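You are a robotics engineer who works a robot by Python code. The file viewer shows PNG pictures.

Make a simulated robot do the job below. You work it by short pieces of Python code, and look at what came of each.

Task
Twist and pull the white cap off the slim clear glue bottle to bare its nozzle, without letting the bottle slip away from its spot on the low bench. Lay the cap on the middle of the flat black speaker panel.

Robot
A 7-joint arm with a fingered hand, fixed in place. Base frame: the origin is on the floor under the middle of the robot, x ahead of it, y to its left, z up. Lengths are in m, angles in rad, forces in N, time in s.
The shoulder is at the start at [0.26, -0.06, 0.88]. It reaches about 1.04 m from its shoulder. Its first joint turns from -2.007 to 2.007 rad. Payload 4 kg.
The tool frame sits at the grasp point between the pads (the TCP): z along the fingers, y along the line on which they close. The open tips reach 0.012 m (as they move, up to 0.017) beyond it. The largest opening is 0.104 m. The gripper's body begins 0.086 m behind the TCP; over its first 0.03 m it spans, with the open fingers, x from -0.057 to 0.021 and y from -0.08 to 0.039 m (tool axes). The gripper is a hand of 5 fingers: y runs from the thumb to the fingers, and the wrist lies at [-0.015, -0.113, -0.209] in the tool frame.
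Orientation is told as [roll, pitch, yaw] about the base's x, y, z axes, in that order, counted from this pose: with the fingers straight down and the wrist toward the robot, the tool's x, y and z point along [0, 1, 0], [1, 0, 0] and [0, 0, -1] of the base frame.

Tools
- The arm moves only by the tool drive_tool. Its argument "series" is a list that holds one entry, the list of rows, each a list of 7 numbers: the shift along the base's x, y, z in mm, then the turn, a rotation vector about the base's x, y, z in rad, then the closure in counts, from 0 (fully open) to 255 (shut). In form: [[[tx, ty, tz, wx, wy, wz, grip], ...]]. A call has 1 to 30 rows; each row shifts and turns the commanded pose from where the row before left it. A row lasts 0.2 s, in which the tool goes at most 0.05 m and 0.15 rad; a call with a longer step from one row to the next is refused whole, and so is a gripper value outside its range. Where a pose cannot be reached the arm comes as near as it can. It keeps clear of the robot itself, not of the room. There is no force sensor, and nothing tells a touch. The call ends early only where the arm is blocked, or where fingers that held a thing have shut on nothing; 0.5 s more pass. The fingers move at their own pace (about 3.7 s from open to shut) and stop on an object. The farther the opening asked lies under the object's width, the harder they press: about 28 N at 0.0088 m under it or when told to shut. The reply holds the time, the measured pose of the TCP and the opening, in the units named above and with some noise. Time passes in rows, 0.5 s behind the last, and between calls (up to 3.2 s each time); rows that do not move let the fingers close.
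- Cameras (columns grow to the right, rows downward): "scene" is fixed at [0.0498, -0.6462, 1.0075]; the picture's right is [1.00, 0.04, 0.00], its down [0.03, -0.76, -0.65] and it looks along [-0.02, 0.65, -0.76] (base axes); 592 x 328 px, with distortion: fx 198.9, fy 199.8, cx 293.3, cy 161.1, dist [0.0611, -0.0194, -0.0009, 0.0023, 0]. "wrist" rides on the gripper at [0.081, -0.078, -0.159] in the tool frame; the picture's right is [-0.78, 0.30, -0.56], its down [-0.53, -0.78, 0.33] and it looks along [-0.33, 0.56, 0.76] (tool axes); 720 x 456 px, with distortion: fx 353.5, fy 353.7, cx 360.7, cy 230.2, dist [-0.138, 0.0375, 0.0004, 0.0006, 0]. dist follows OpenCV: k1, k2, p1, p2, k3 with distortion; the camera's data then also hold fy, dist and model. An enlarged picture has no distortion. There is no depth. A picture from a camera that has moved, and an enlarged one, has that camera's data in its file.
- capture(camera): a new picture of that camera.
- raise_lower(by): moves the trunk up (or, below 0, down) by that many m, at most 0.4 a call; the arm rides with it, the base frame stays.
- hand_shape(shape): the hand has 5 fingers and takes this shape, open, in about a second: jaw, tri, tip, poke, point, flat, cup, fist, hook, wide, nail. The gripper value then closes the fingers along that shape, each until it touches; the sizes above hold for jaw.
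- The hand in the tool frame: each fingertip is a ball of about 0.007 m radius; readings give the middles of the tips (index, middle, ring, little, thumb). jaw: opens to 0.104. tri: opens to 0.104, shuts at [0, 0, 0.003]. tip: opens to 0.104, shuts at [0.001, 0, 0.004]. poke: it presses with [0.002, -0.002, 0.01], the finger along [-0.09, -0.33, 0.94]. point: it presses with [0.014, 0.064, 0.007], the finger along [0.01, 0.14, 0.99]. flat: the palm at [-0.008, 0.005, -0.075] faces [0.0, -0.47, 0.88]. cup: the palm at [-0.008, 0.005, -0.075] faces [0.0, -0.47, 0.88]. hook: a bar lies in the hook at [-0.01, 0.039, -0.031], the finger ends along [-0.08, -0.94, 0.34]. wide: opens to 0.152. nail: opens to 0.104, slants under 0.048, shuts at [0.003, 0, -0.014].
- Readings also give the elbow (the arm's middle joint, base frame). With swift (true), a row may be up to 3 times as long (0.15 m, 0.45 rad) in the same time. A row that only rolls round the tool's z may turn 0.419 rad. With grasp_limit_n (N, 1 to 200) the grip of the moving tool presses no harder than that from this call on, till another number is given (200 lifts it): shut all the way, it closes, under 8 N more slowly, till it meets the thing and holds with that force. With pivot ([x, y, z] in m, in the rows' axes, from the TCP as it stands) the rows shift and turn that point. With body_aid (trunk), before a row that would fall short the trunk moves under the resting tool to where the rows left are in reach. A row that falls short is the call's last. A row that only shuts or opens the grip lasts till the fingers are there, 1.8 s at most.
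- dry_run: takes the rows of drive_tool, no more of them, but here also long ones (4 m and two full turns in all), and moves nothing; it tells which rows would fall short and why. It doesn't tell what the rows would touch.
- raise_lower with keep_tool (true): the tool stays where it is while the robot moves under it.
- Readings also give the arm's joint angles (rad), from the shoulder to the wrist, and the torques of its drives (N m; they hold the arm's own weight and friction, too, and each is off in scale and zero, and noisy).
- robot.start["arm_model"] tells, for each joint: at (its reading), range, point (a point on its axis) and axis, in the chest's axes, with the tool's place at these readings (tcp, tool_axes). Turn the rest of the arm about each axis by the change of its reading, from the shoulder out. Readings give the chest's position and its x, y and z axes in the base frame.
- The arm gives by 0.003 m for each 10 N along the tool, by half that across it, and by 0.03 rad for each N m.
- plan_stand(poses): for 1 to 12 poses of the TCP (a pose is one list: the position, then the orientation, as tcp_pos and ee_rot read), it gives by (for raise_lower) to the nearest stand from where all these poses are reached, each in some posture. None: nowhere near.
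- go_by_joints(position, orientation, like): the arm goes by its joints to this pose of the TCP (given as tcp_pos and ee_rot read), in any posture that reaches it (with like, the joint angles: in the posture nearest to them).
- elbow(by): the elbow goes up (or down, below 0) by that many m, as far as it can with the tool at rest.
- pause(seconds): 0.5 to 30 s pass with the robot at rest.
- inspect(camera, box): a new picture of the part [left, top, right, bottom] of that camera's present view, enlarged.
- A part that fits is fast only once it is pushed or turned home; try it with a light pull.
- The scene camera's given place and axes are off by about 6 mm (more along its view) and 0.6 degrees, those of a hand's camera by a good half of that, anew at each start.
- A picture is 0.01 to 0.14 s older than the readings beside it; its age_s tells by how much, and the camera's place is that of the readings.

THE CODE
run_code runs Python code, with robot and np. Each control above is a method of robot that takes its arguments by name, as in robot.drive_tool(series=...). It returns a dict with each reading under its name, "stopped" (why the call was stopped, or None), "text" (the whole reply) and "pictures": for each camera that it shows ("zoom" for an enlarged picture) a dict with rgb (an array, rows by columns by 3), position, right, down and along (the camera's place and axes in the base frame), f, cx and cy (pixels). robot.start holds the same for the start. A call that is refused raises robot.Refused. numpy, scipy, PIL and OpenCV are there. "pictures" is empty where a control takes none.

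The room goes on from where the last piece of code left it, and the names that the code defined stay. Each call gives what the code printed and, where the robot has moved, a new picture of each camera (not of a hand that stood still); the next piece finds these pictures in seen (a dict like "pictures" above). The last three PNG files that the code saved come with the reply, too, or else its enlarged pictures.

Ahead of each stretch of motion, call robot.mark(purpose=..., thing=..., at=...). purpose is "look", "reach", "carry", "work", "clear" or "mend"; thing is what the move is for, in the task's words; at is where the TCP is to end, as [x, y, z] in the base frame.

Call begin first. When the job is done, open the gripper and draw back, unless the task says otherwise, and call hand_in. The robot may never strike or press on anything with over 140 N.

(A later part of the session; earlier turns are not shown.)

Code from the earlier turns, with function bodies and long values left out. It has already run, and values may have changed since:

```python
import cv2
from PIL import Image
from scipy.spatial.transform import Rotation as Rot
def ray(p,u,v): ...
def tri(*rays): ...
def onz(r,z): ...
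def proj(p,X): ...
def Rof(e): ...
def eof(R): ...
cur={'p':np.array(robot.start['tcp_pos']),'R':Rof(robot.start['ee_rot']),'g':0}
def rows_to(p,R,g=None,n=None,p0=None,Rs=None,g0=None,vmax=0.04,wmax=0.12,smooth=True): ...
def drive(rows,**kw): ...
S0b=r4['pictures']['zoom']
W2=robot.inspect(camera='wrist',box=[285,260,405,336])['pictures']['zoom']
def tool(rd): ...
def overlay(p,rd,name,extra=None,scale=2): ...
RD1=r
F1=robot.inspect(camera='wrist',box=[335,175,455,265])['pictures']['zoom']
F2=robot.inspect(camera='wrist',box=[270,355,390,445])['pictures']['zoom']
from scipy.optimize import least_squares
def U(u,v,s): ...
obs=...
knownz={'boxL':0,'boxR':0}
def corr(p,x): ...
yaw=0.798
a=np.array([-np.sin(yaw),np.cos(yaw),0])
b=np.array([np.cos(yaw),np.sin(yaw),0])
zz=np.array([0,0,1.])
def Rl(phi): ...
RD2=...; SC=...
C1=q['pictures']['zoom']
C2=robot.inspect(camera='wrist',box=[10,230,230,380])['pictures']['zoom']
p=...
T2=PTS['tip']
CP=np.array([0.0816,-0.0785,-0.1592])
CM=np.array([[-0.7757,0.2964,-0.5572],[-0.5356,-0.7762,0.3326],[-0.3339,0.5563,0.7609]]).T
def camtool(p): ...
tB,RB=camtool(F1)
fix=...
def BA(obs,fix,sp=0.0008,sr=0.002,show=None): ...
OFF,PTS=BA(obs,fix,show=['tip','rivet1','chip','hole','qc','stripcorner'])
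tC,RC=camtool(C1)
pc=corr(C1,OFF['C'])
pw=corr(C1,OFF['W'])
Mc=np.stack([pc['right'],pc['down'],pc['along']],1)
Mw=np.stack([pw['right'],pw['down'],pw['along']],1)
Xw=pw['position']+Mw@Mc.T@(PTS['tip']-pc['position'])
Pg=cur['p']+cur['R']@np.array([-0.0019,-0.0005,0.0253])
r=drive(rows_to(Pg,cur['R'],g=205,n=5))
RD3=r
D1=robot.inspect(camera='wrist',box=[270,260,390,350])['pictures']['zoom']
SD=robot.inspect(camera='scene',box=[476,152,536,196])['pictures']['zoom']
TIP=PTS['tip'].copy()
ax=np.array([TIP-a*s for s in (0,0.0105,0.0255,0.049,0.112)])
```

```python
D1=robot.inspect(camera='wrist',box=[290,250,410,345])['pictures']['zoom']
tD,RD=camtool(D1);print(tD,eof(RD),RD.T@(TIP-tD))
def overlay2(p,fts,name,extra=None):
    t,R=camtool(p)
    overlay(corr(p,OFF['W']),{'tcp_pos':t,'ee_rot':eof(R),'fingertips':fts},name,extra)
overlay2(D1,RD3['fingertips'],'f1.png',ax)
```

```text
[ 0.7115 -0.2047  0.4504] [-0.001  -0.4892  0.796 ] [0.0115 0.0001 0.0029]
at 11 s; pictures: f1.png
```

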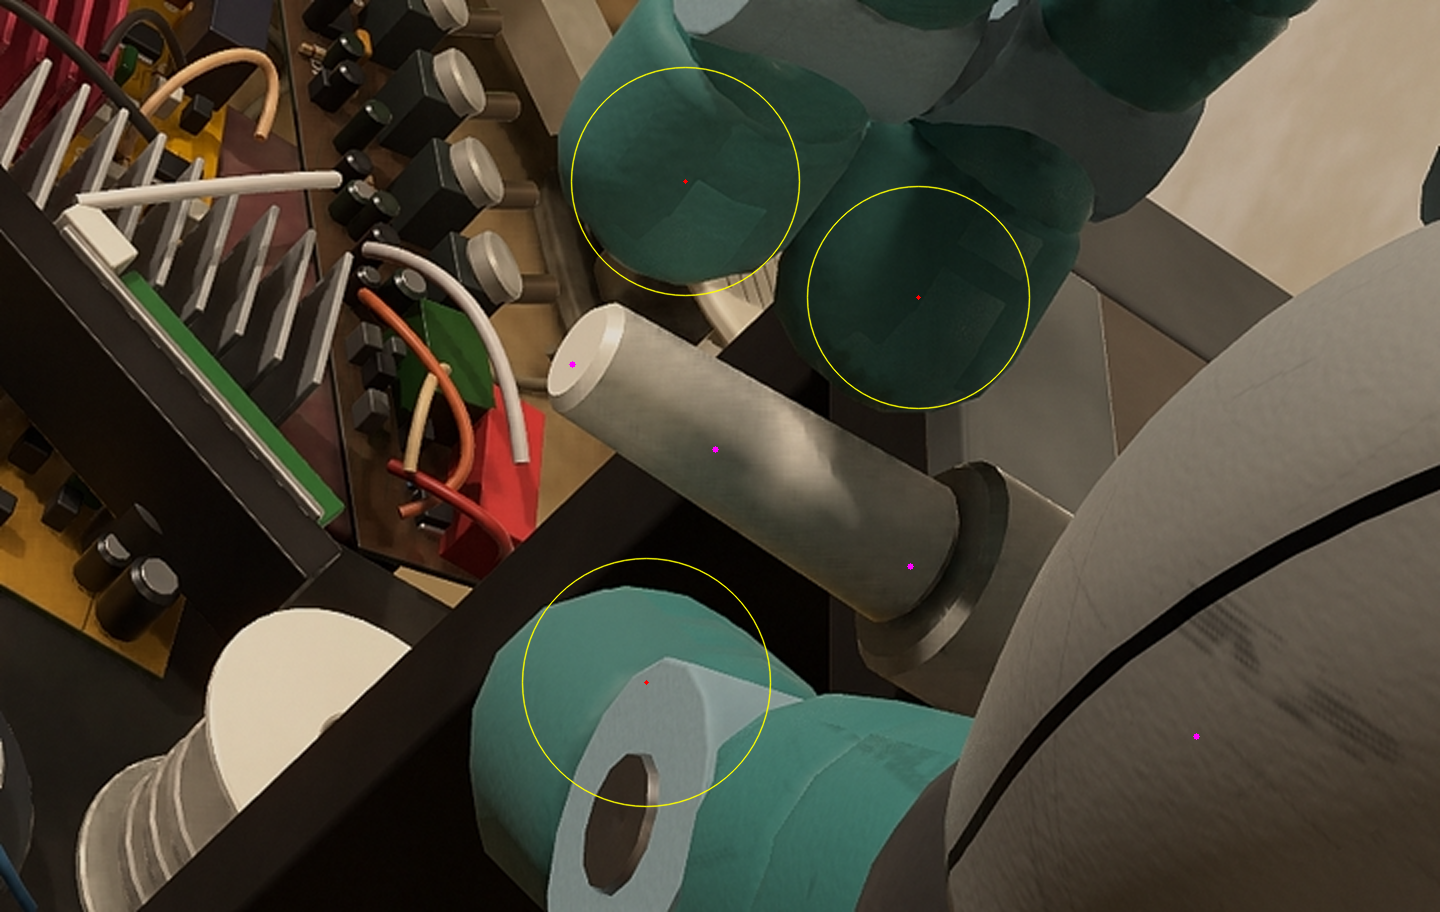

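```python
d=cur['R']@np.array([0.0004,0.0003,0.001])*1000
r=drive([[*map(float,d),0,0,0,220],[0,0,0,0,0,0,255],[0,0,0,0,0,0,255]]);RD4=r
E1=robot.inspect(camera='wrist',box=[290,250,410,345])['pictures']['zoom']
overlay2(E1,r['fingertips'],'f1.png',ax)
```

```text
clock: 13.9
tcp_pos: [0.7115, -0.2047, 0.4491]
ee_rot: [-0.002, -0.489, 0.794]
grip_width: 0.0003
shape: tri
fingertips: [[0.0092, 0.0065, 0.0037], [-0.0089, 0.0004, 0.002], [-0.0242, -0.0066, -0.0639], [-0.0361, -0.0069, -0.0688], [0.0017, -0.0012, -0.0005]]
joint angles: [0.73, 1.29, -0.016, 1.908, -1.503, -1.154, -0.065]
joint torques: [2.18, -26.58, -1.36, -1.35, -0.31, -1.26, 0.09]
elbow: [0.5738, -0.3408, 0.9574]
joints allow a turn about the tool's z of: [6.283, -4.189]
trunk travel left (down, up): [-0.415, 0.495]
chest position: [0.2606, -0.0016, 0.8789]
chest axes: [[1.0, 0.0, -0.0011], [0.0, 1.0, 0.0009], [0.0011, -0.0009, 1.0]]
cmd [ 0.7123 -0.2051  0.4479] [-0.     -0.4887  0.798 ]
at 14 s; pictures: scene, wrist, f1.png
```

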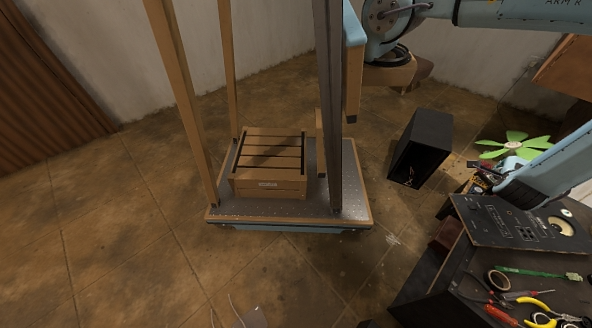

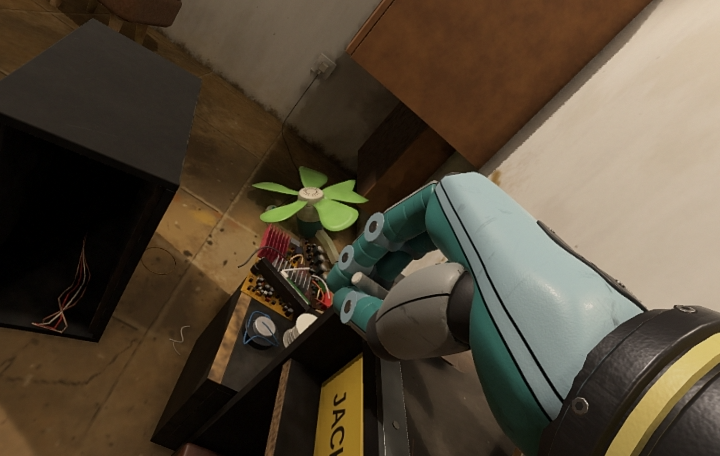

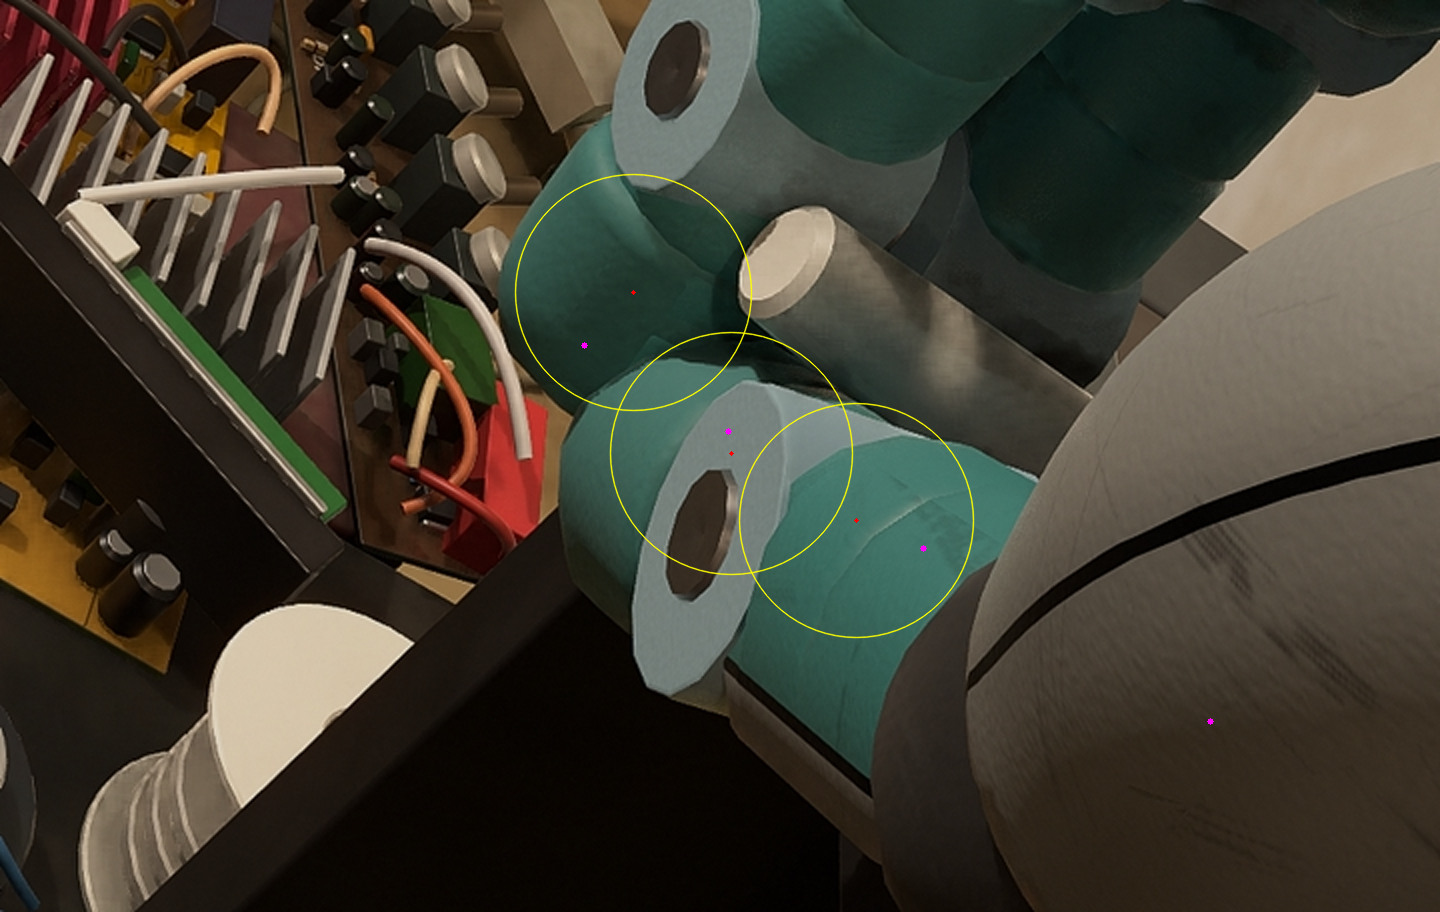

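```python
E2=robot.inspect(camera='wrist',box=[330,200,530,456])['pictures']['zoom']
SE=robot.inspect(camera='scene',box=[470,145,570,215])['pictures']['zoom']
E3=robot.inspect(camera='wrist',box=[335,250,415,310])['pictures']['zoom']
sv(E2,'a.png',g=0.6);sv(SE,'b.png');sv(E3,'c.png',g=0.55)
```

```text
Traceback (most recent call last):
  File "code19", line 5, in <module>
    sv(E2,'a.png',g=0.6);sv(SE,'b.png');sv(E3,'c.png',g=0.55)
    ^^
NameError: name 'sv' is not defined
at 14 s; pictures: 041_zoom.png, 042_zoom.png, 043_zoom.png
```

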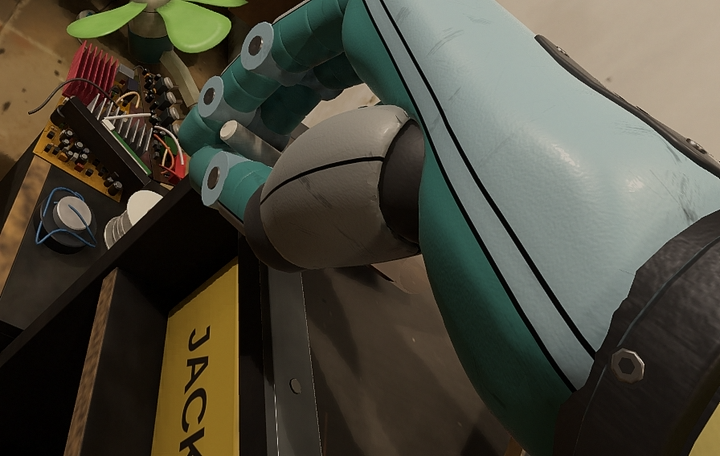

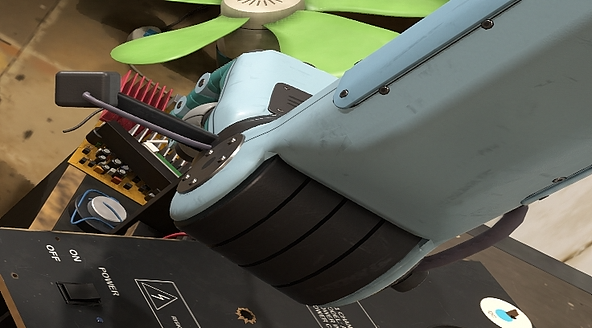

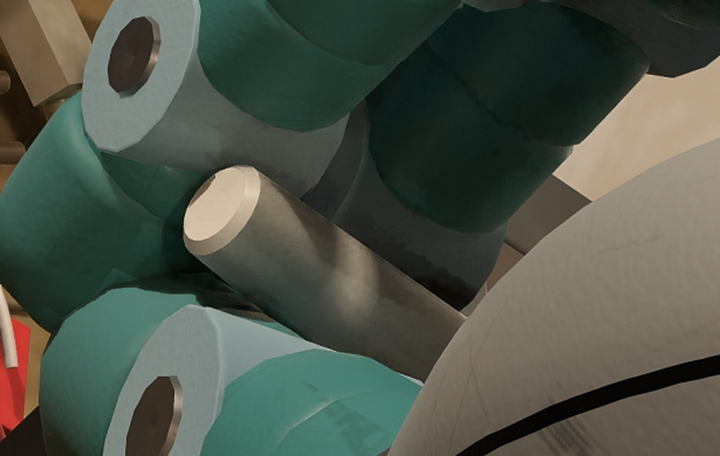

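```python
def sv(p,n,s=2,g=0.7):
    h,w=p['rgb'].shape[:2]
    Image.fromarray(p['rgb']).resize((int(w*s),int(h*s)),Image.LANCZOS).point(lambda v:int(255*(v/255)**g)).save(n)
# bottle model: (distance from the cap tip, radius)
PROF=[(0,0.0030),(0.0007,0.0037),(0.0255,0.0049),(0.0275,0.0078),(0.0345,0.0078),(0.049,0.0098),(0.111,0.0098)]
def rings(tip,ax_,prof=PROF):
    ax_=ax_/np.linalg.norm(ax_);e1=np.cross(ax_,[0,0,1.]);e1/=np.linalg.norm(e1);e2=np.cross(ax_,e1)
    th=np.linspace(0,2*np.pi,49)
    return [tip-ax_*s+r_*(np.outer(np.cos(th),e1)+np.outer(np.sin(th),e2)) for s,r_ in prof]
def showm(p,tip,ax_,name,s=2,g=0.7,prof=PROF):
    im=cv2.resize(np.ascontiguousarray(p['rgb']),None,fx=s,fy=s,interpolation=cv2.INTER_CUBIC)
    im=np.ascontiguousarray((255*(im/255.)**g).astype(np.uint8))
    for c in rings(tip,ax_,prof):
        cv2.polylines(im,[np.round(((proj(p,c)+0.5)*s-0.5)*16).astype(np.int32)],True,(255,0,255),1,cv2.LINE_AA,4)
    Image.fromarray(im).save(name)
tE,RE=camtool(E3)
o,d=ray(corr(E3,OFF['W']),214,205)
for x in (0.007,0.009,0.0105,0.012):
    ot=RE.T@(o-tE);dt=RE.T@d;k=(x-ot[0])/dt[0];print(ot+k*dt,o+k*d)
k=(0.0105-ot[0])/dt[0];T3=o+k*d
BOT=TIP-a*0.111
showm(corr(E3,OFF['W']),T3,T3-BOT,'a.png');showm(corr(E2,OFF['W']),T3,T3-BOT,'b.png');showm(corr(W2,OFF['B']),TIP,a,'c.png')
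```

```text
[ 0.007   0.0069 -0.0085] [ 0.7082 -0.1985  0.4596]
[ 0.009   0.0046 -0.0126] [ 0.704  -0.1999  0.4621]
[ 0.0105  0.0029 -0.0156] [ 0.7009 -0.201   0.4639]
[ 0.012   0.0012 -0.0186] [ 0.6977 -0.202   0.4658]
at 14 s; pictures: a.png, b.png, c.png
```

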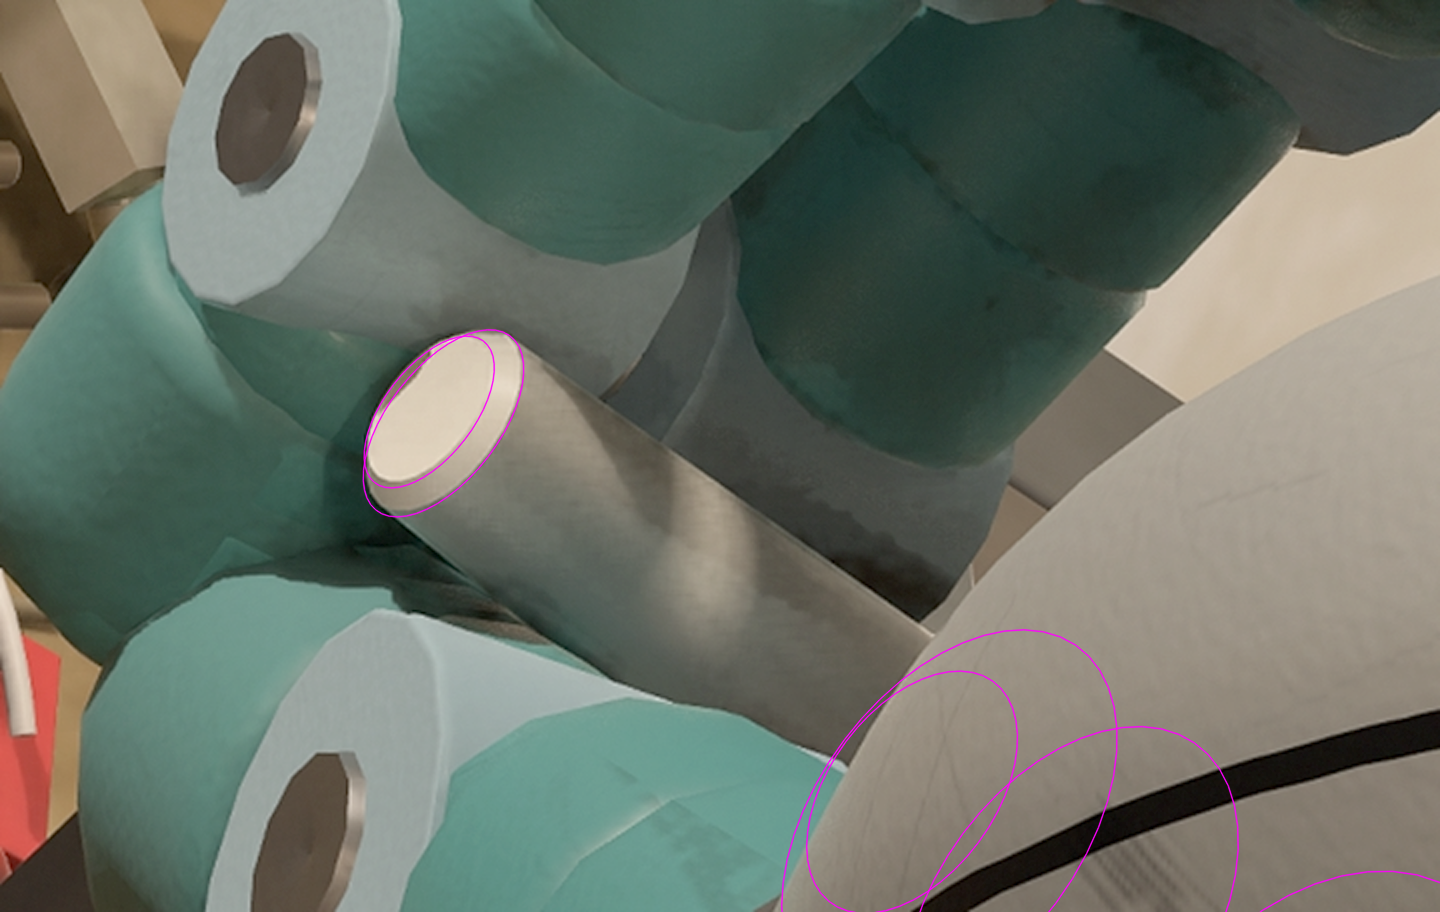

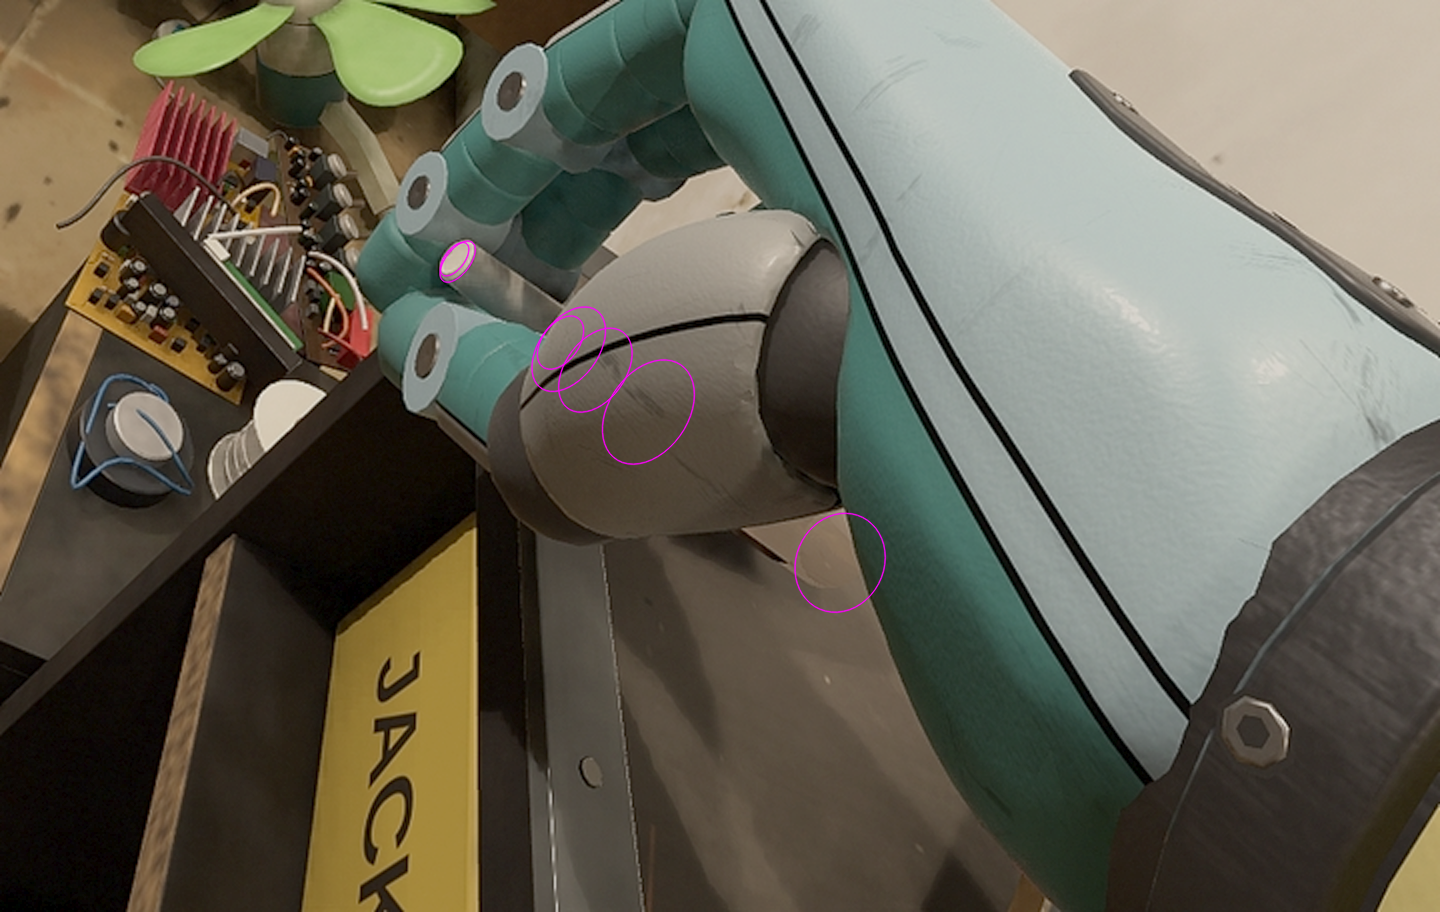

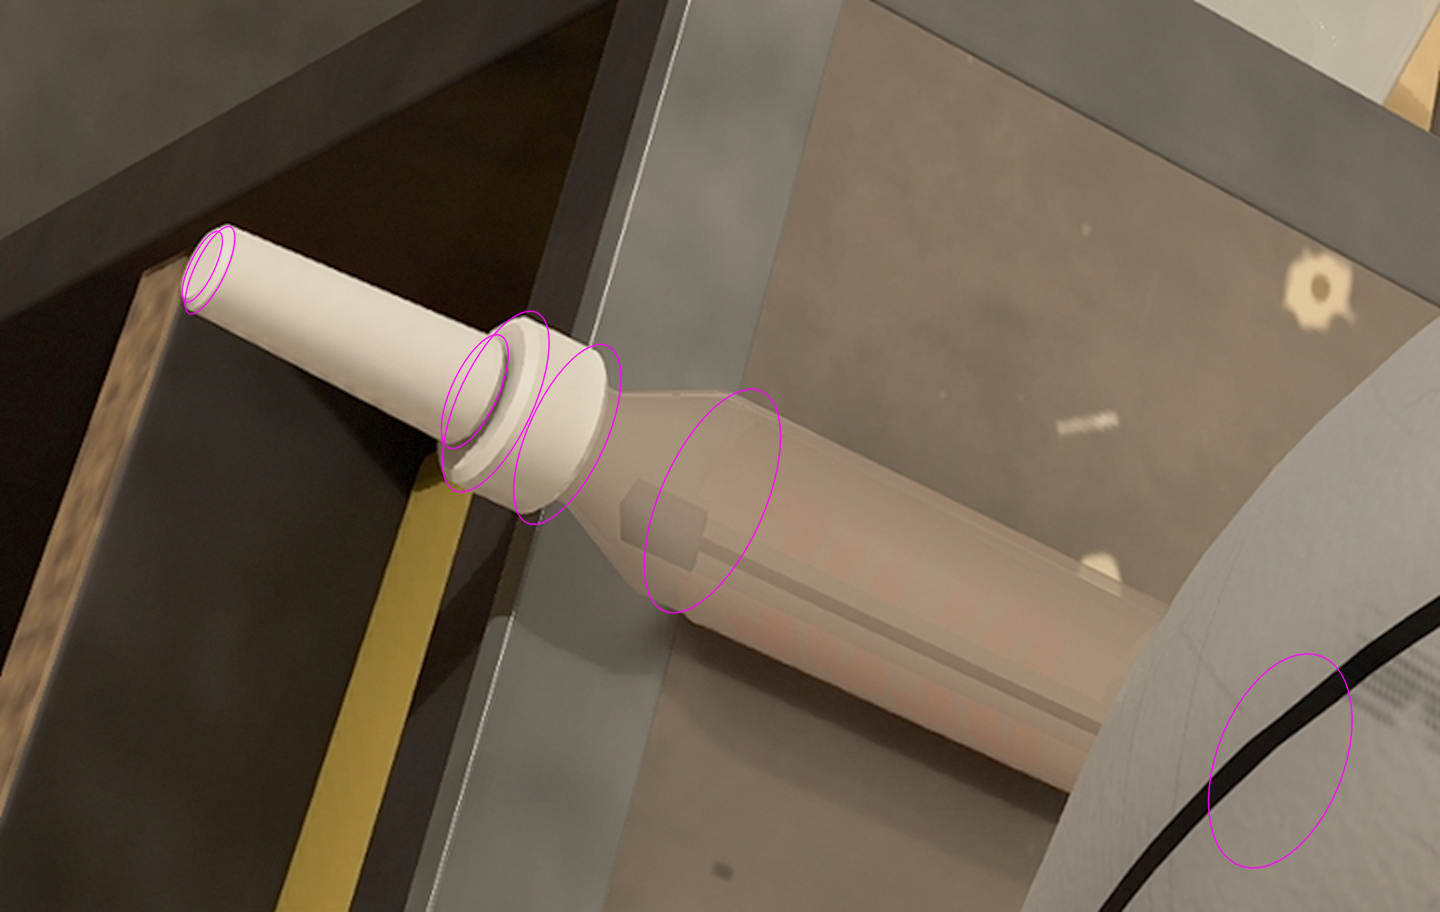

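```python
def path_rows(poses,g=None):
    p,R=cur['p'],cur['R'];rows=[]
    for i,q in enumerate(poses):
        p1,R1=q[0],q[1]; gg=q[2] if len(q)>2 else (cur['g'] if g is None else g)
        rows.append([*map(float,(p1-p)*1000),*map(float,Rot.from_matrix(R1@R.T).as_rotvec()),float(gg)]);p,R=p1,R1
    return rows
BIAS=tE-cur['p'];print(BIAS)   # measured minus commanded
ct=np.array([0,0.003,-0.014])
c0=cur['p']+cur['R']@ct
c1=TIP-a*0.0105-BIAS-zz*0.0025
poses=[]
for s in (0.2,0.55,0.85,1.0):
    R=Rl(np.radians(-28+8*s));poses.append((c0+(c1-c0)*s-R@ct,R))
for ph in np.linspace(-20,35,11)[1:]:
    R=Rl(np.radians(ph));poses.append((c1-R@ct,R))
robot.mark(purpose='work',thing='white cap of the glue bottle',at=[float(v) for v in poses[-1][0]])
r=drive(path_rows(poses));RD5=r
```

```text
[-0.0006  0.0002  0.0009]
clock: 17.4
tcp_pos: [0.7032, -0.2083, 0.4353]
ee_rot: [-0.005, 0.613, 0.791]
grip_width: 0.0001
shape: tri
fingertips: [[0.0086, 0.0011, 0.0027], [-0.0097, -0.0079, -0.0019], [-0.0251, -0.0036, -0.0654], [-0.0371, -0.0043, -0.0702], [0.0006, 0.0064, -0.0016]]
joint angles: [0.005, 1.136, -0.339, 1.894, -1.876, -0.346, 0.955]
joint torques: [1.88, -26.27, -6.27, -3.32, -0.27, -0.19, 0.12]
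elbow: [0.6611, -0.0783, 1.024]
joints allow a turn about the tool's z of: [0.175, -5.061]
trunk travel left (down, up): [-0.415, 0.495]
chest position: [0.2608, -0.0012, 0.8788]
chest axes: [[1.0, -0.0001, -0.0013], [0.0001, 1.0, 0.0004], [0.0013, -0.0004, 1.0]]
cmd [ 0.705  -0.2106  0.4347] [0.     0.6109 0.798 ]
at 17 s; pictures: scene, wrist
```

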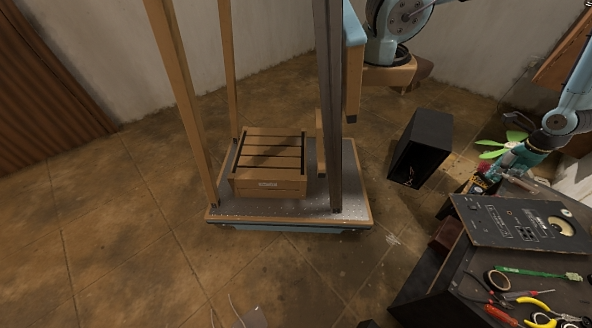

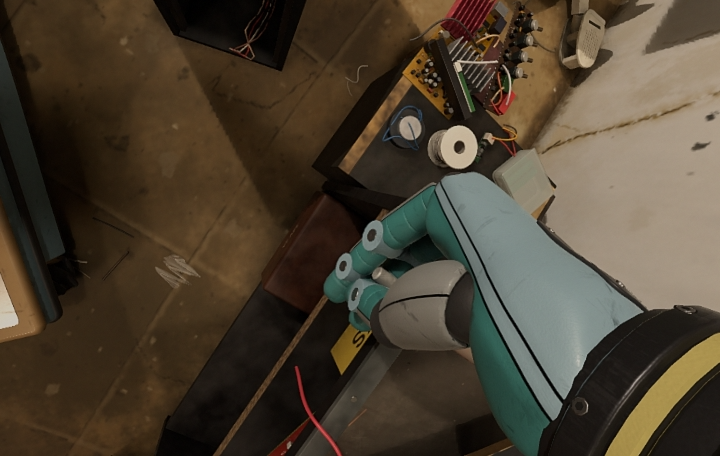

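```python
G1=robot.inspect(camera='wrist',box=[310,240,470,380])['pictures']['zoom']
SG=robot.inspect(camera='scene',box=[488,168,536,196])['pictures']['zoom']
sv(G1,'a.png');sv(SG,'b.png',s=2.5,g=0.85)
```

```text
at 17 s; pictures: a.png, b.png
```

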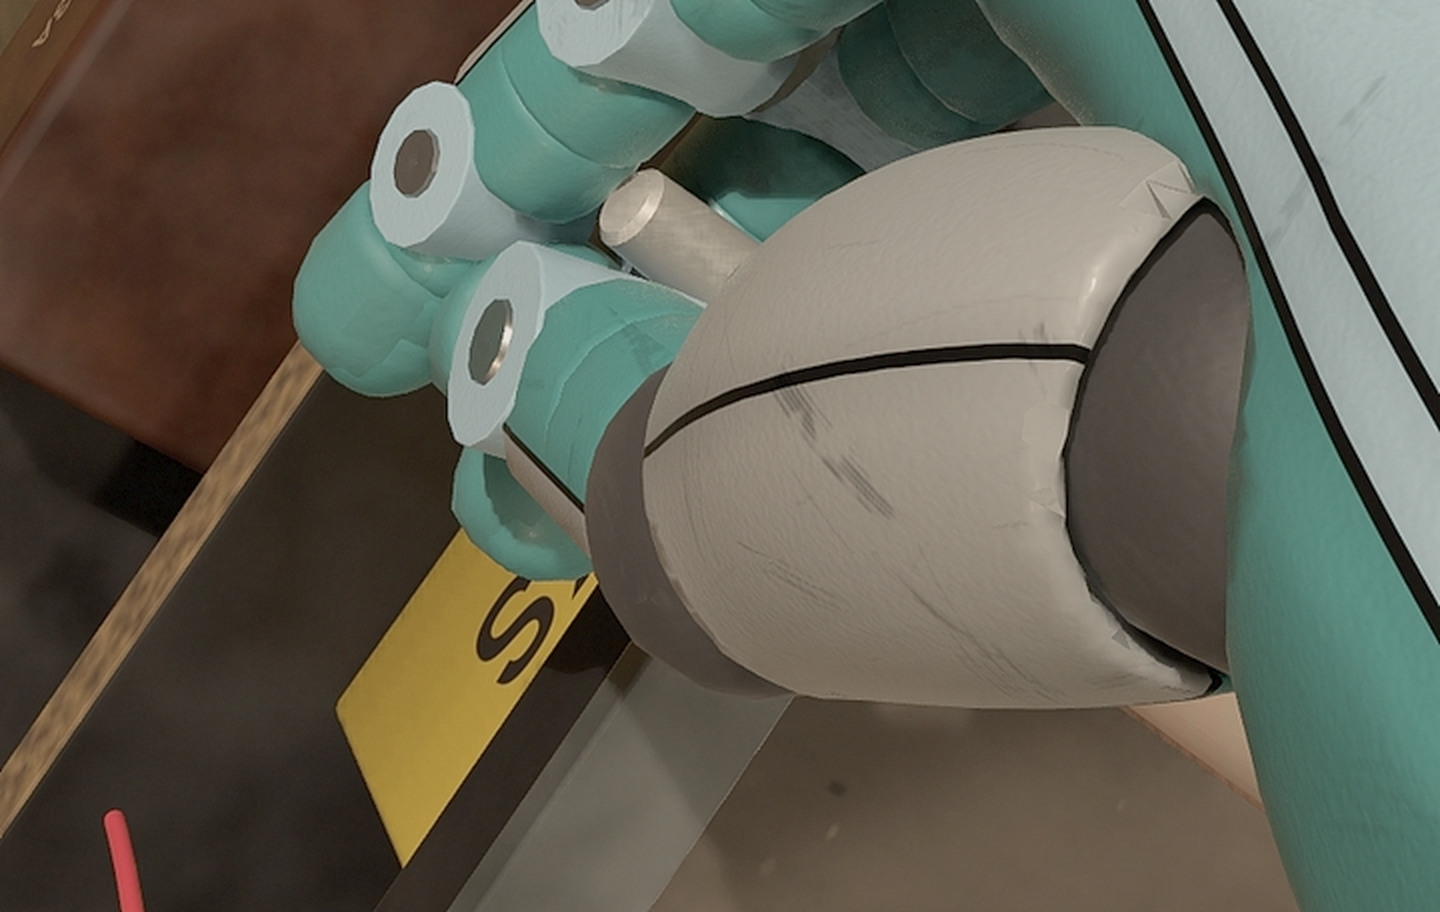

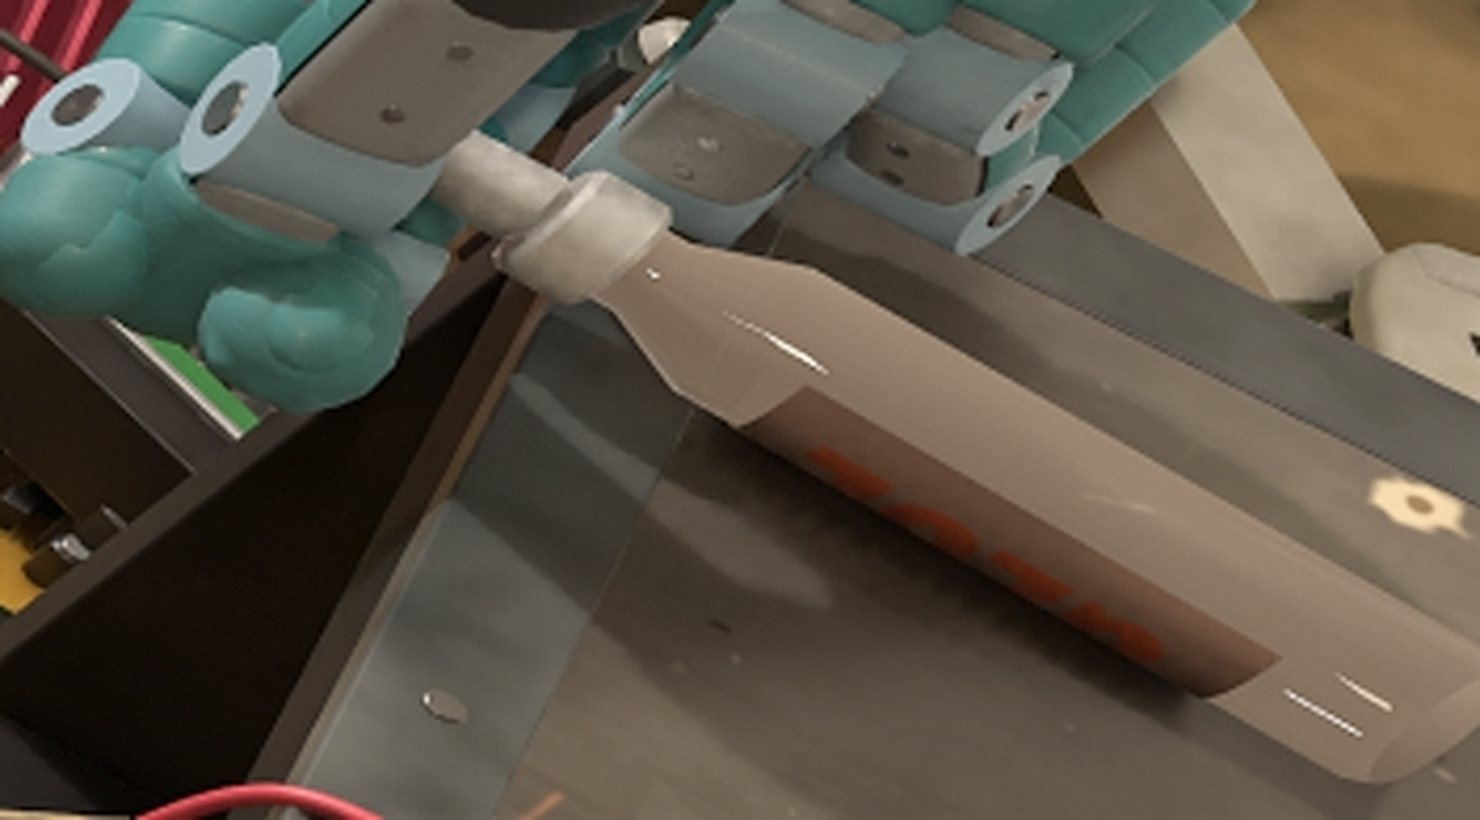

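```python
PROF=[(0,0.0029),(0.0007,0.0036),(0.0253,0.0048),(0.0268,0.0074),(0.0338,0.0074),(0.0465,0.0098),(0.111,0.0098)]
def rad(kind,s):
    return {'cap':0.0036+(s-0.0007)*0.0012/0.0246,'collar':0.0074,'body':0.0098}[kind]
def fitb(cons,x0,prior=None):
    # x: tip xyz, yaw, pitch (cap end up positive). cons: (pic,uv,kind or s)
    def axis(x): return np.array([-np.sin(x[3])*np.cos(x[4]),np.cos(x[3])*np.cos(x[4]),np.sin(x[4])])
    def res(x):
        A=axis(x);out=[]
        for p,uv,k in cons:
            o,d=ray(p,*uv)
            if isinstance(k,str):
                n=np.cross(d,A);n/=np.linalg.norm(n)
                s=np.linalg.lstsq(np.stack([d,A],1),x[:3]-o,rcond=None)[0][1]
                out.append([abs((x[:3]-o)@n)-rad(k,s)])
            else: out.append(np.cross(x[:3]-A*k-o,d))
        if prior is not None: out.append([(x[4]-prior)*0.1])
        return np.concatenate(out)*1000
    s=least_squares(res,x0,x_scale=[.001,.001,.001,.01,.01])
    x=s.x;dd=x[:3]-TIP
    print('tip',x[:3],'rel a,b,z mm',np.array([dd@a,dd@b,dd[2]])*1000,'yaw',round(np.degrees(x[3]-yaw),1),'pitch',round(np.degrees(x[4]),1),'rms',np.sqrt(np.mean(s.fun**2)).round(2))
    return x[:3],axis(x)
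def Sc(p): return corr(p,OFF['S'])
def Wc(p): return corr(p,OFF['W'])
s0=Sc(S0b);w2=corr(W2,OFF['B'])
T,A=fitb([(s0,U(186,124,2.5),0.),(w2,U(203,267,2),0.),(s0,U(1382,720,2.5),0.111),(s0,U(800,335,2.5),'body'),(s0,U(1400,635,2.5),'body'),(s0,U(700,473,2.5),'body'),(s0,U(1250,757,2.5),'body'),(w2,U(800,425,2),'body'),(w2,U(1160,602,2),'body'),(w2,U(720,635,2),'body'),(w2,U(1060,788,2),'body')],[*TIP,yaw,0])
SG=robot.inspect(camera='scene',box=[486,166,540,198])['pictures']['zoom']
sg0=Sc(S0b);g1=Wc(G1)
T,A=fitb([(g1,U(628,203,2),0.),(g1,U(1123,707,2),'body'),(g1,U(1262,808,2),'body'),(sg0,U(1447,720,2.5),0.111),(sg0,U(850,290,2.5),'body'),(sg0,U(1450,630,2.5),'body'),(sg0,U(738,427,2.5),'body'),(sg0,U(1300,752,2.5),'body')],[*(TIP+[0.003,-0.003,0.008]),yaw,0.06])
tG,RG=camtool(G1);print(RG.T@(T-tG),RG.T@A,(T-A*0.111-BOT)@np.stack([a,b,zz],1))
showm(Sc(SG),T,A,'a.png');showm(g1,T,A,'b.png')
```

```text
tip [ 0.705  -0.1955  0.4466] rel a,b,z mm [-0.5246  0.5571 -1.2951] yaw -1.0 pitch -0.7 rms 0.61
tip [ 0.7135 -0.1932  0.4531] rel a,b,z mm [-5.026   8.1129  5.223 ] yaw -3.7 pitch 2.0 rms 0.59
[ 0.0051  0.0064 -0.0248] [ 0.9973  0.0264 -0.0681] [-0.0047  0.001   0.0014]
at 17 s; pictures: a.png, b.png
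```

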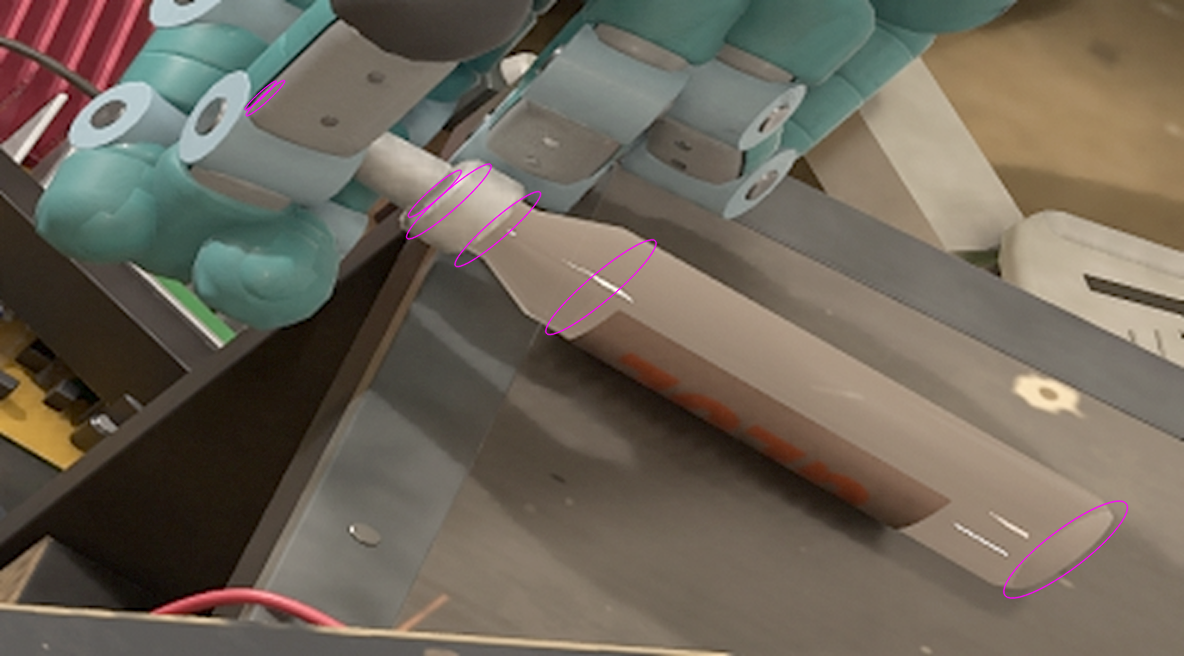

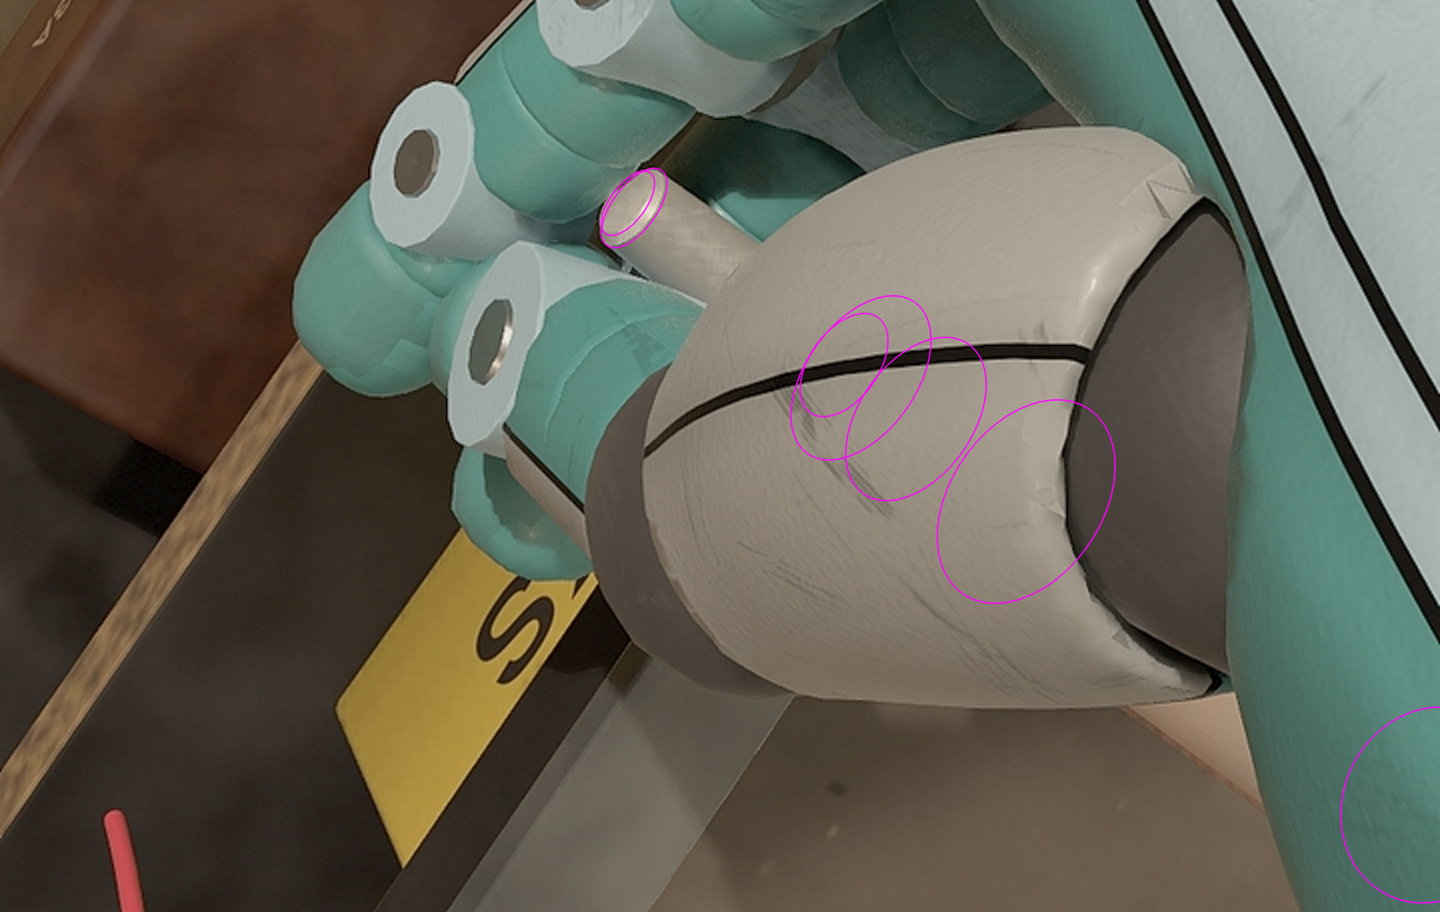

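```python
PROF[:]=[(0,0.0029),(0.0007,0.0036),(0.0253,0.0048),(0.0268,0.0070),(0.0333,0.0070),(0.0455,0.0091),(0.111,0.0091)]
def rad(kind,s):
    return {'cap':0.0036+(s-0.0007)*0.0012/0.0246,'collar':0.0070,'body':0.0091}[kind]
_sm=showm
def showm(p,tip,ax_,name,s=2,g=0.7): _sm(p,tip,ax_,name,s,g,PROF)
p1=cur['p']-b*0.005-zz*0.003
robot.mark(purpose='mend',thing='white cap of the glue bottle',at=[float(v) for v in p1])
r=drive(path_rows([(cur['p']*0.5+p1*0.5,cur['R'],255),(p1,cur['R'],240),(p1,cur['R'],225),(p1,cur['R'],195)]));RD6=r
```

```text
clock: 19.2
tcp_pos: [0.7002, -0.2126, 0.4347]
ee_rot: [-0.005, 0.613, 0.791]
grip_width: 0.0251
shape: tri
fingertips: [[0.0096, 0.0191, 0.0038], [-0.0092, 0.0185, 0.0041], [-0.0248, -0.0071, -0.0554], [-0.0356, -0.0079, -0.0614], [0.0003, -0.02, 0.0029]]
joint angles: [0.021, 1.138, -0.328, 1.899, -1.864, -0.335, 0.929]
joint torques: [1.88, -25.95, -6.03, -3.12, -0.27, -0.18, 0.12]
elbow: [0.6608, -0.0806, 1.0237]
joints allow a turn about the tool's z of: [0.175, -5.061]
trunk travel left (down, up): [-0.415, 0.495]
chest position: [0.2608, -0.0012, 0.8788]
chest axes: [[1.0, 0.0, -0.0013], [0.0, 1.0, 0.0004], [0.0013, -0.0004, 1.0]]
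cmd [ 0.7015 -0.2142  0.4317] [0.     0.6109 0.798 ]
at 19 s; pictures: scene, wrist
```

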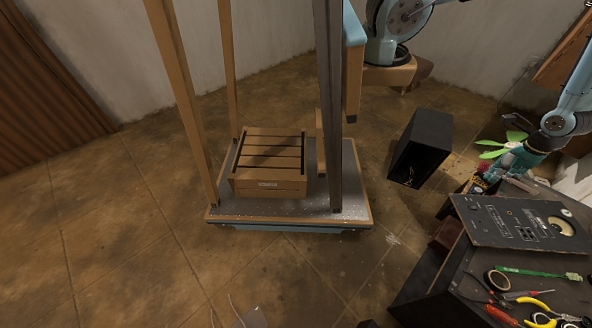

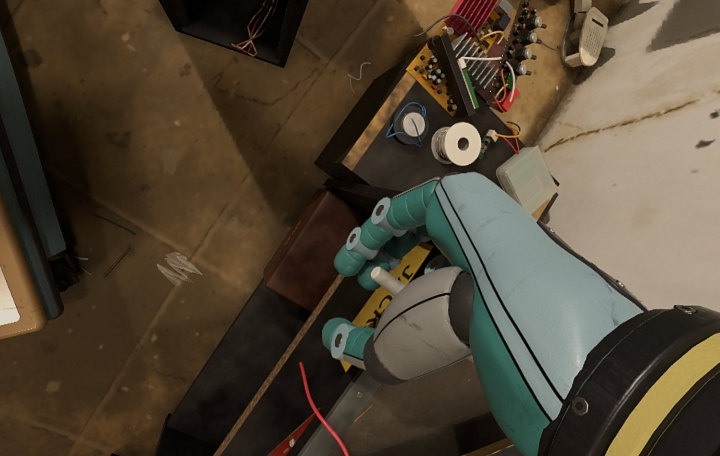

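```python
H1=robot.inspect(camera='wrist',box=[310,240,470,380])['pictures']['zoom']
SH=robot.inspect(camera='scene',box=[484,164,540,198])['pictures']['zoom']
sv(H1,'a.png');sv(SH,'b.png',s=2.5,g=0.85)
```

```text
at 19 s; pictures: a.png, b.png
```

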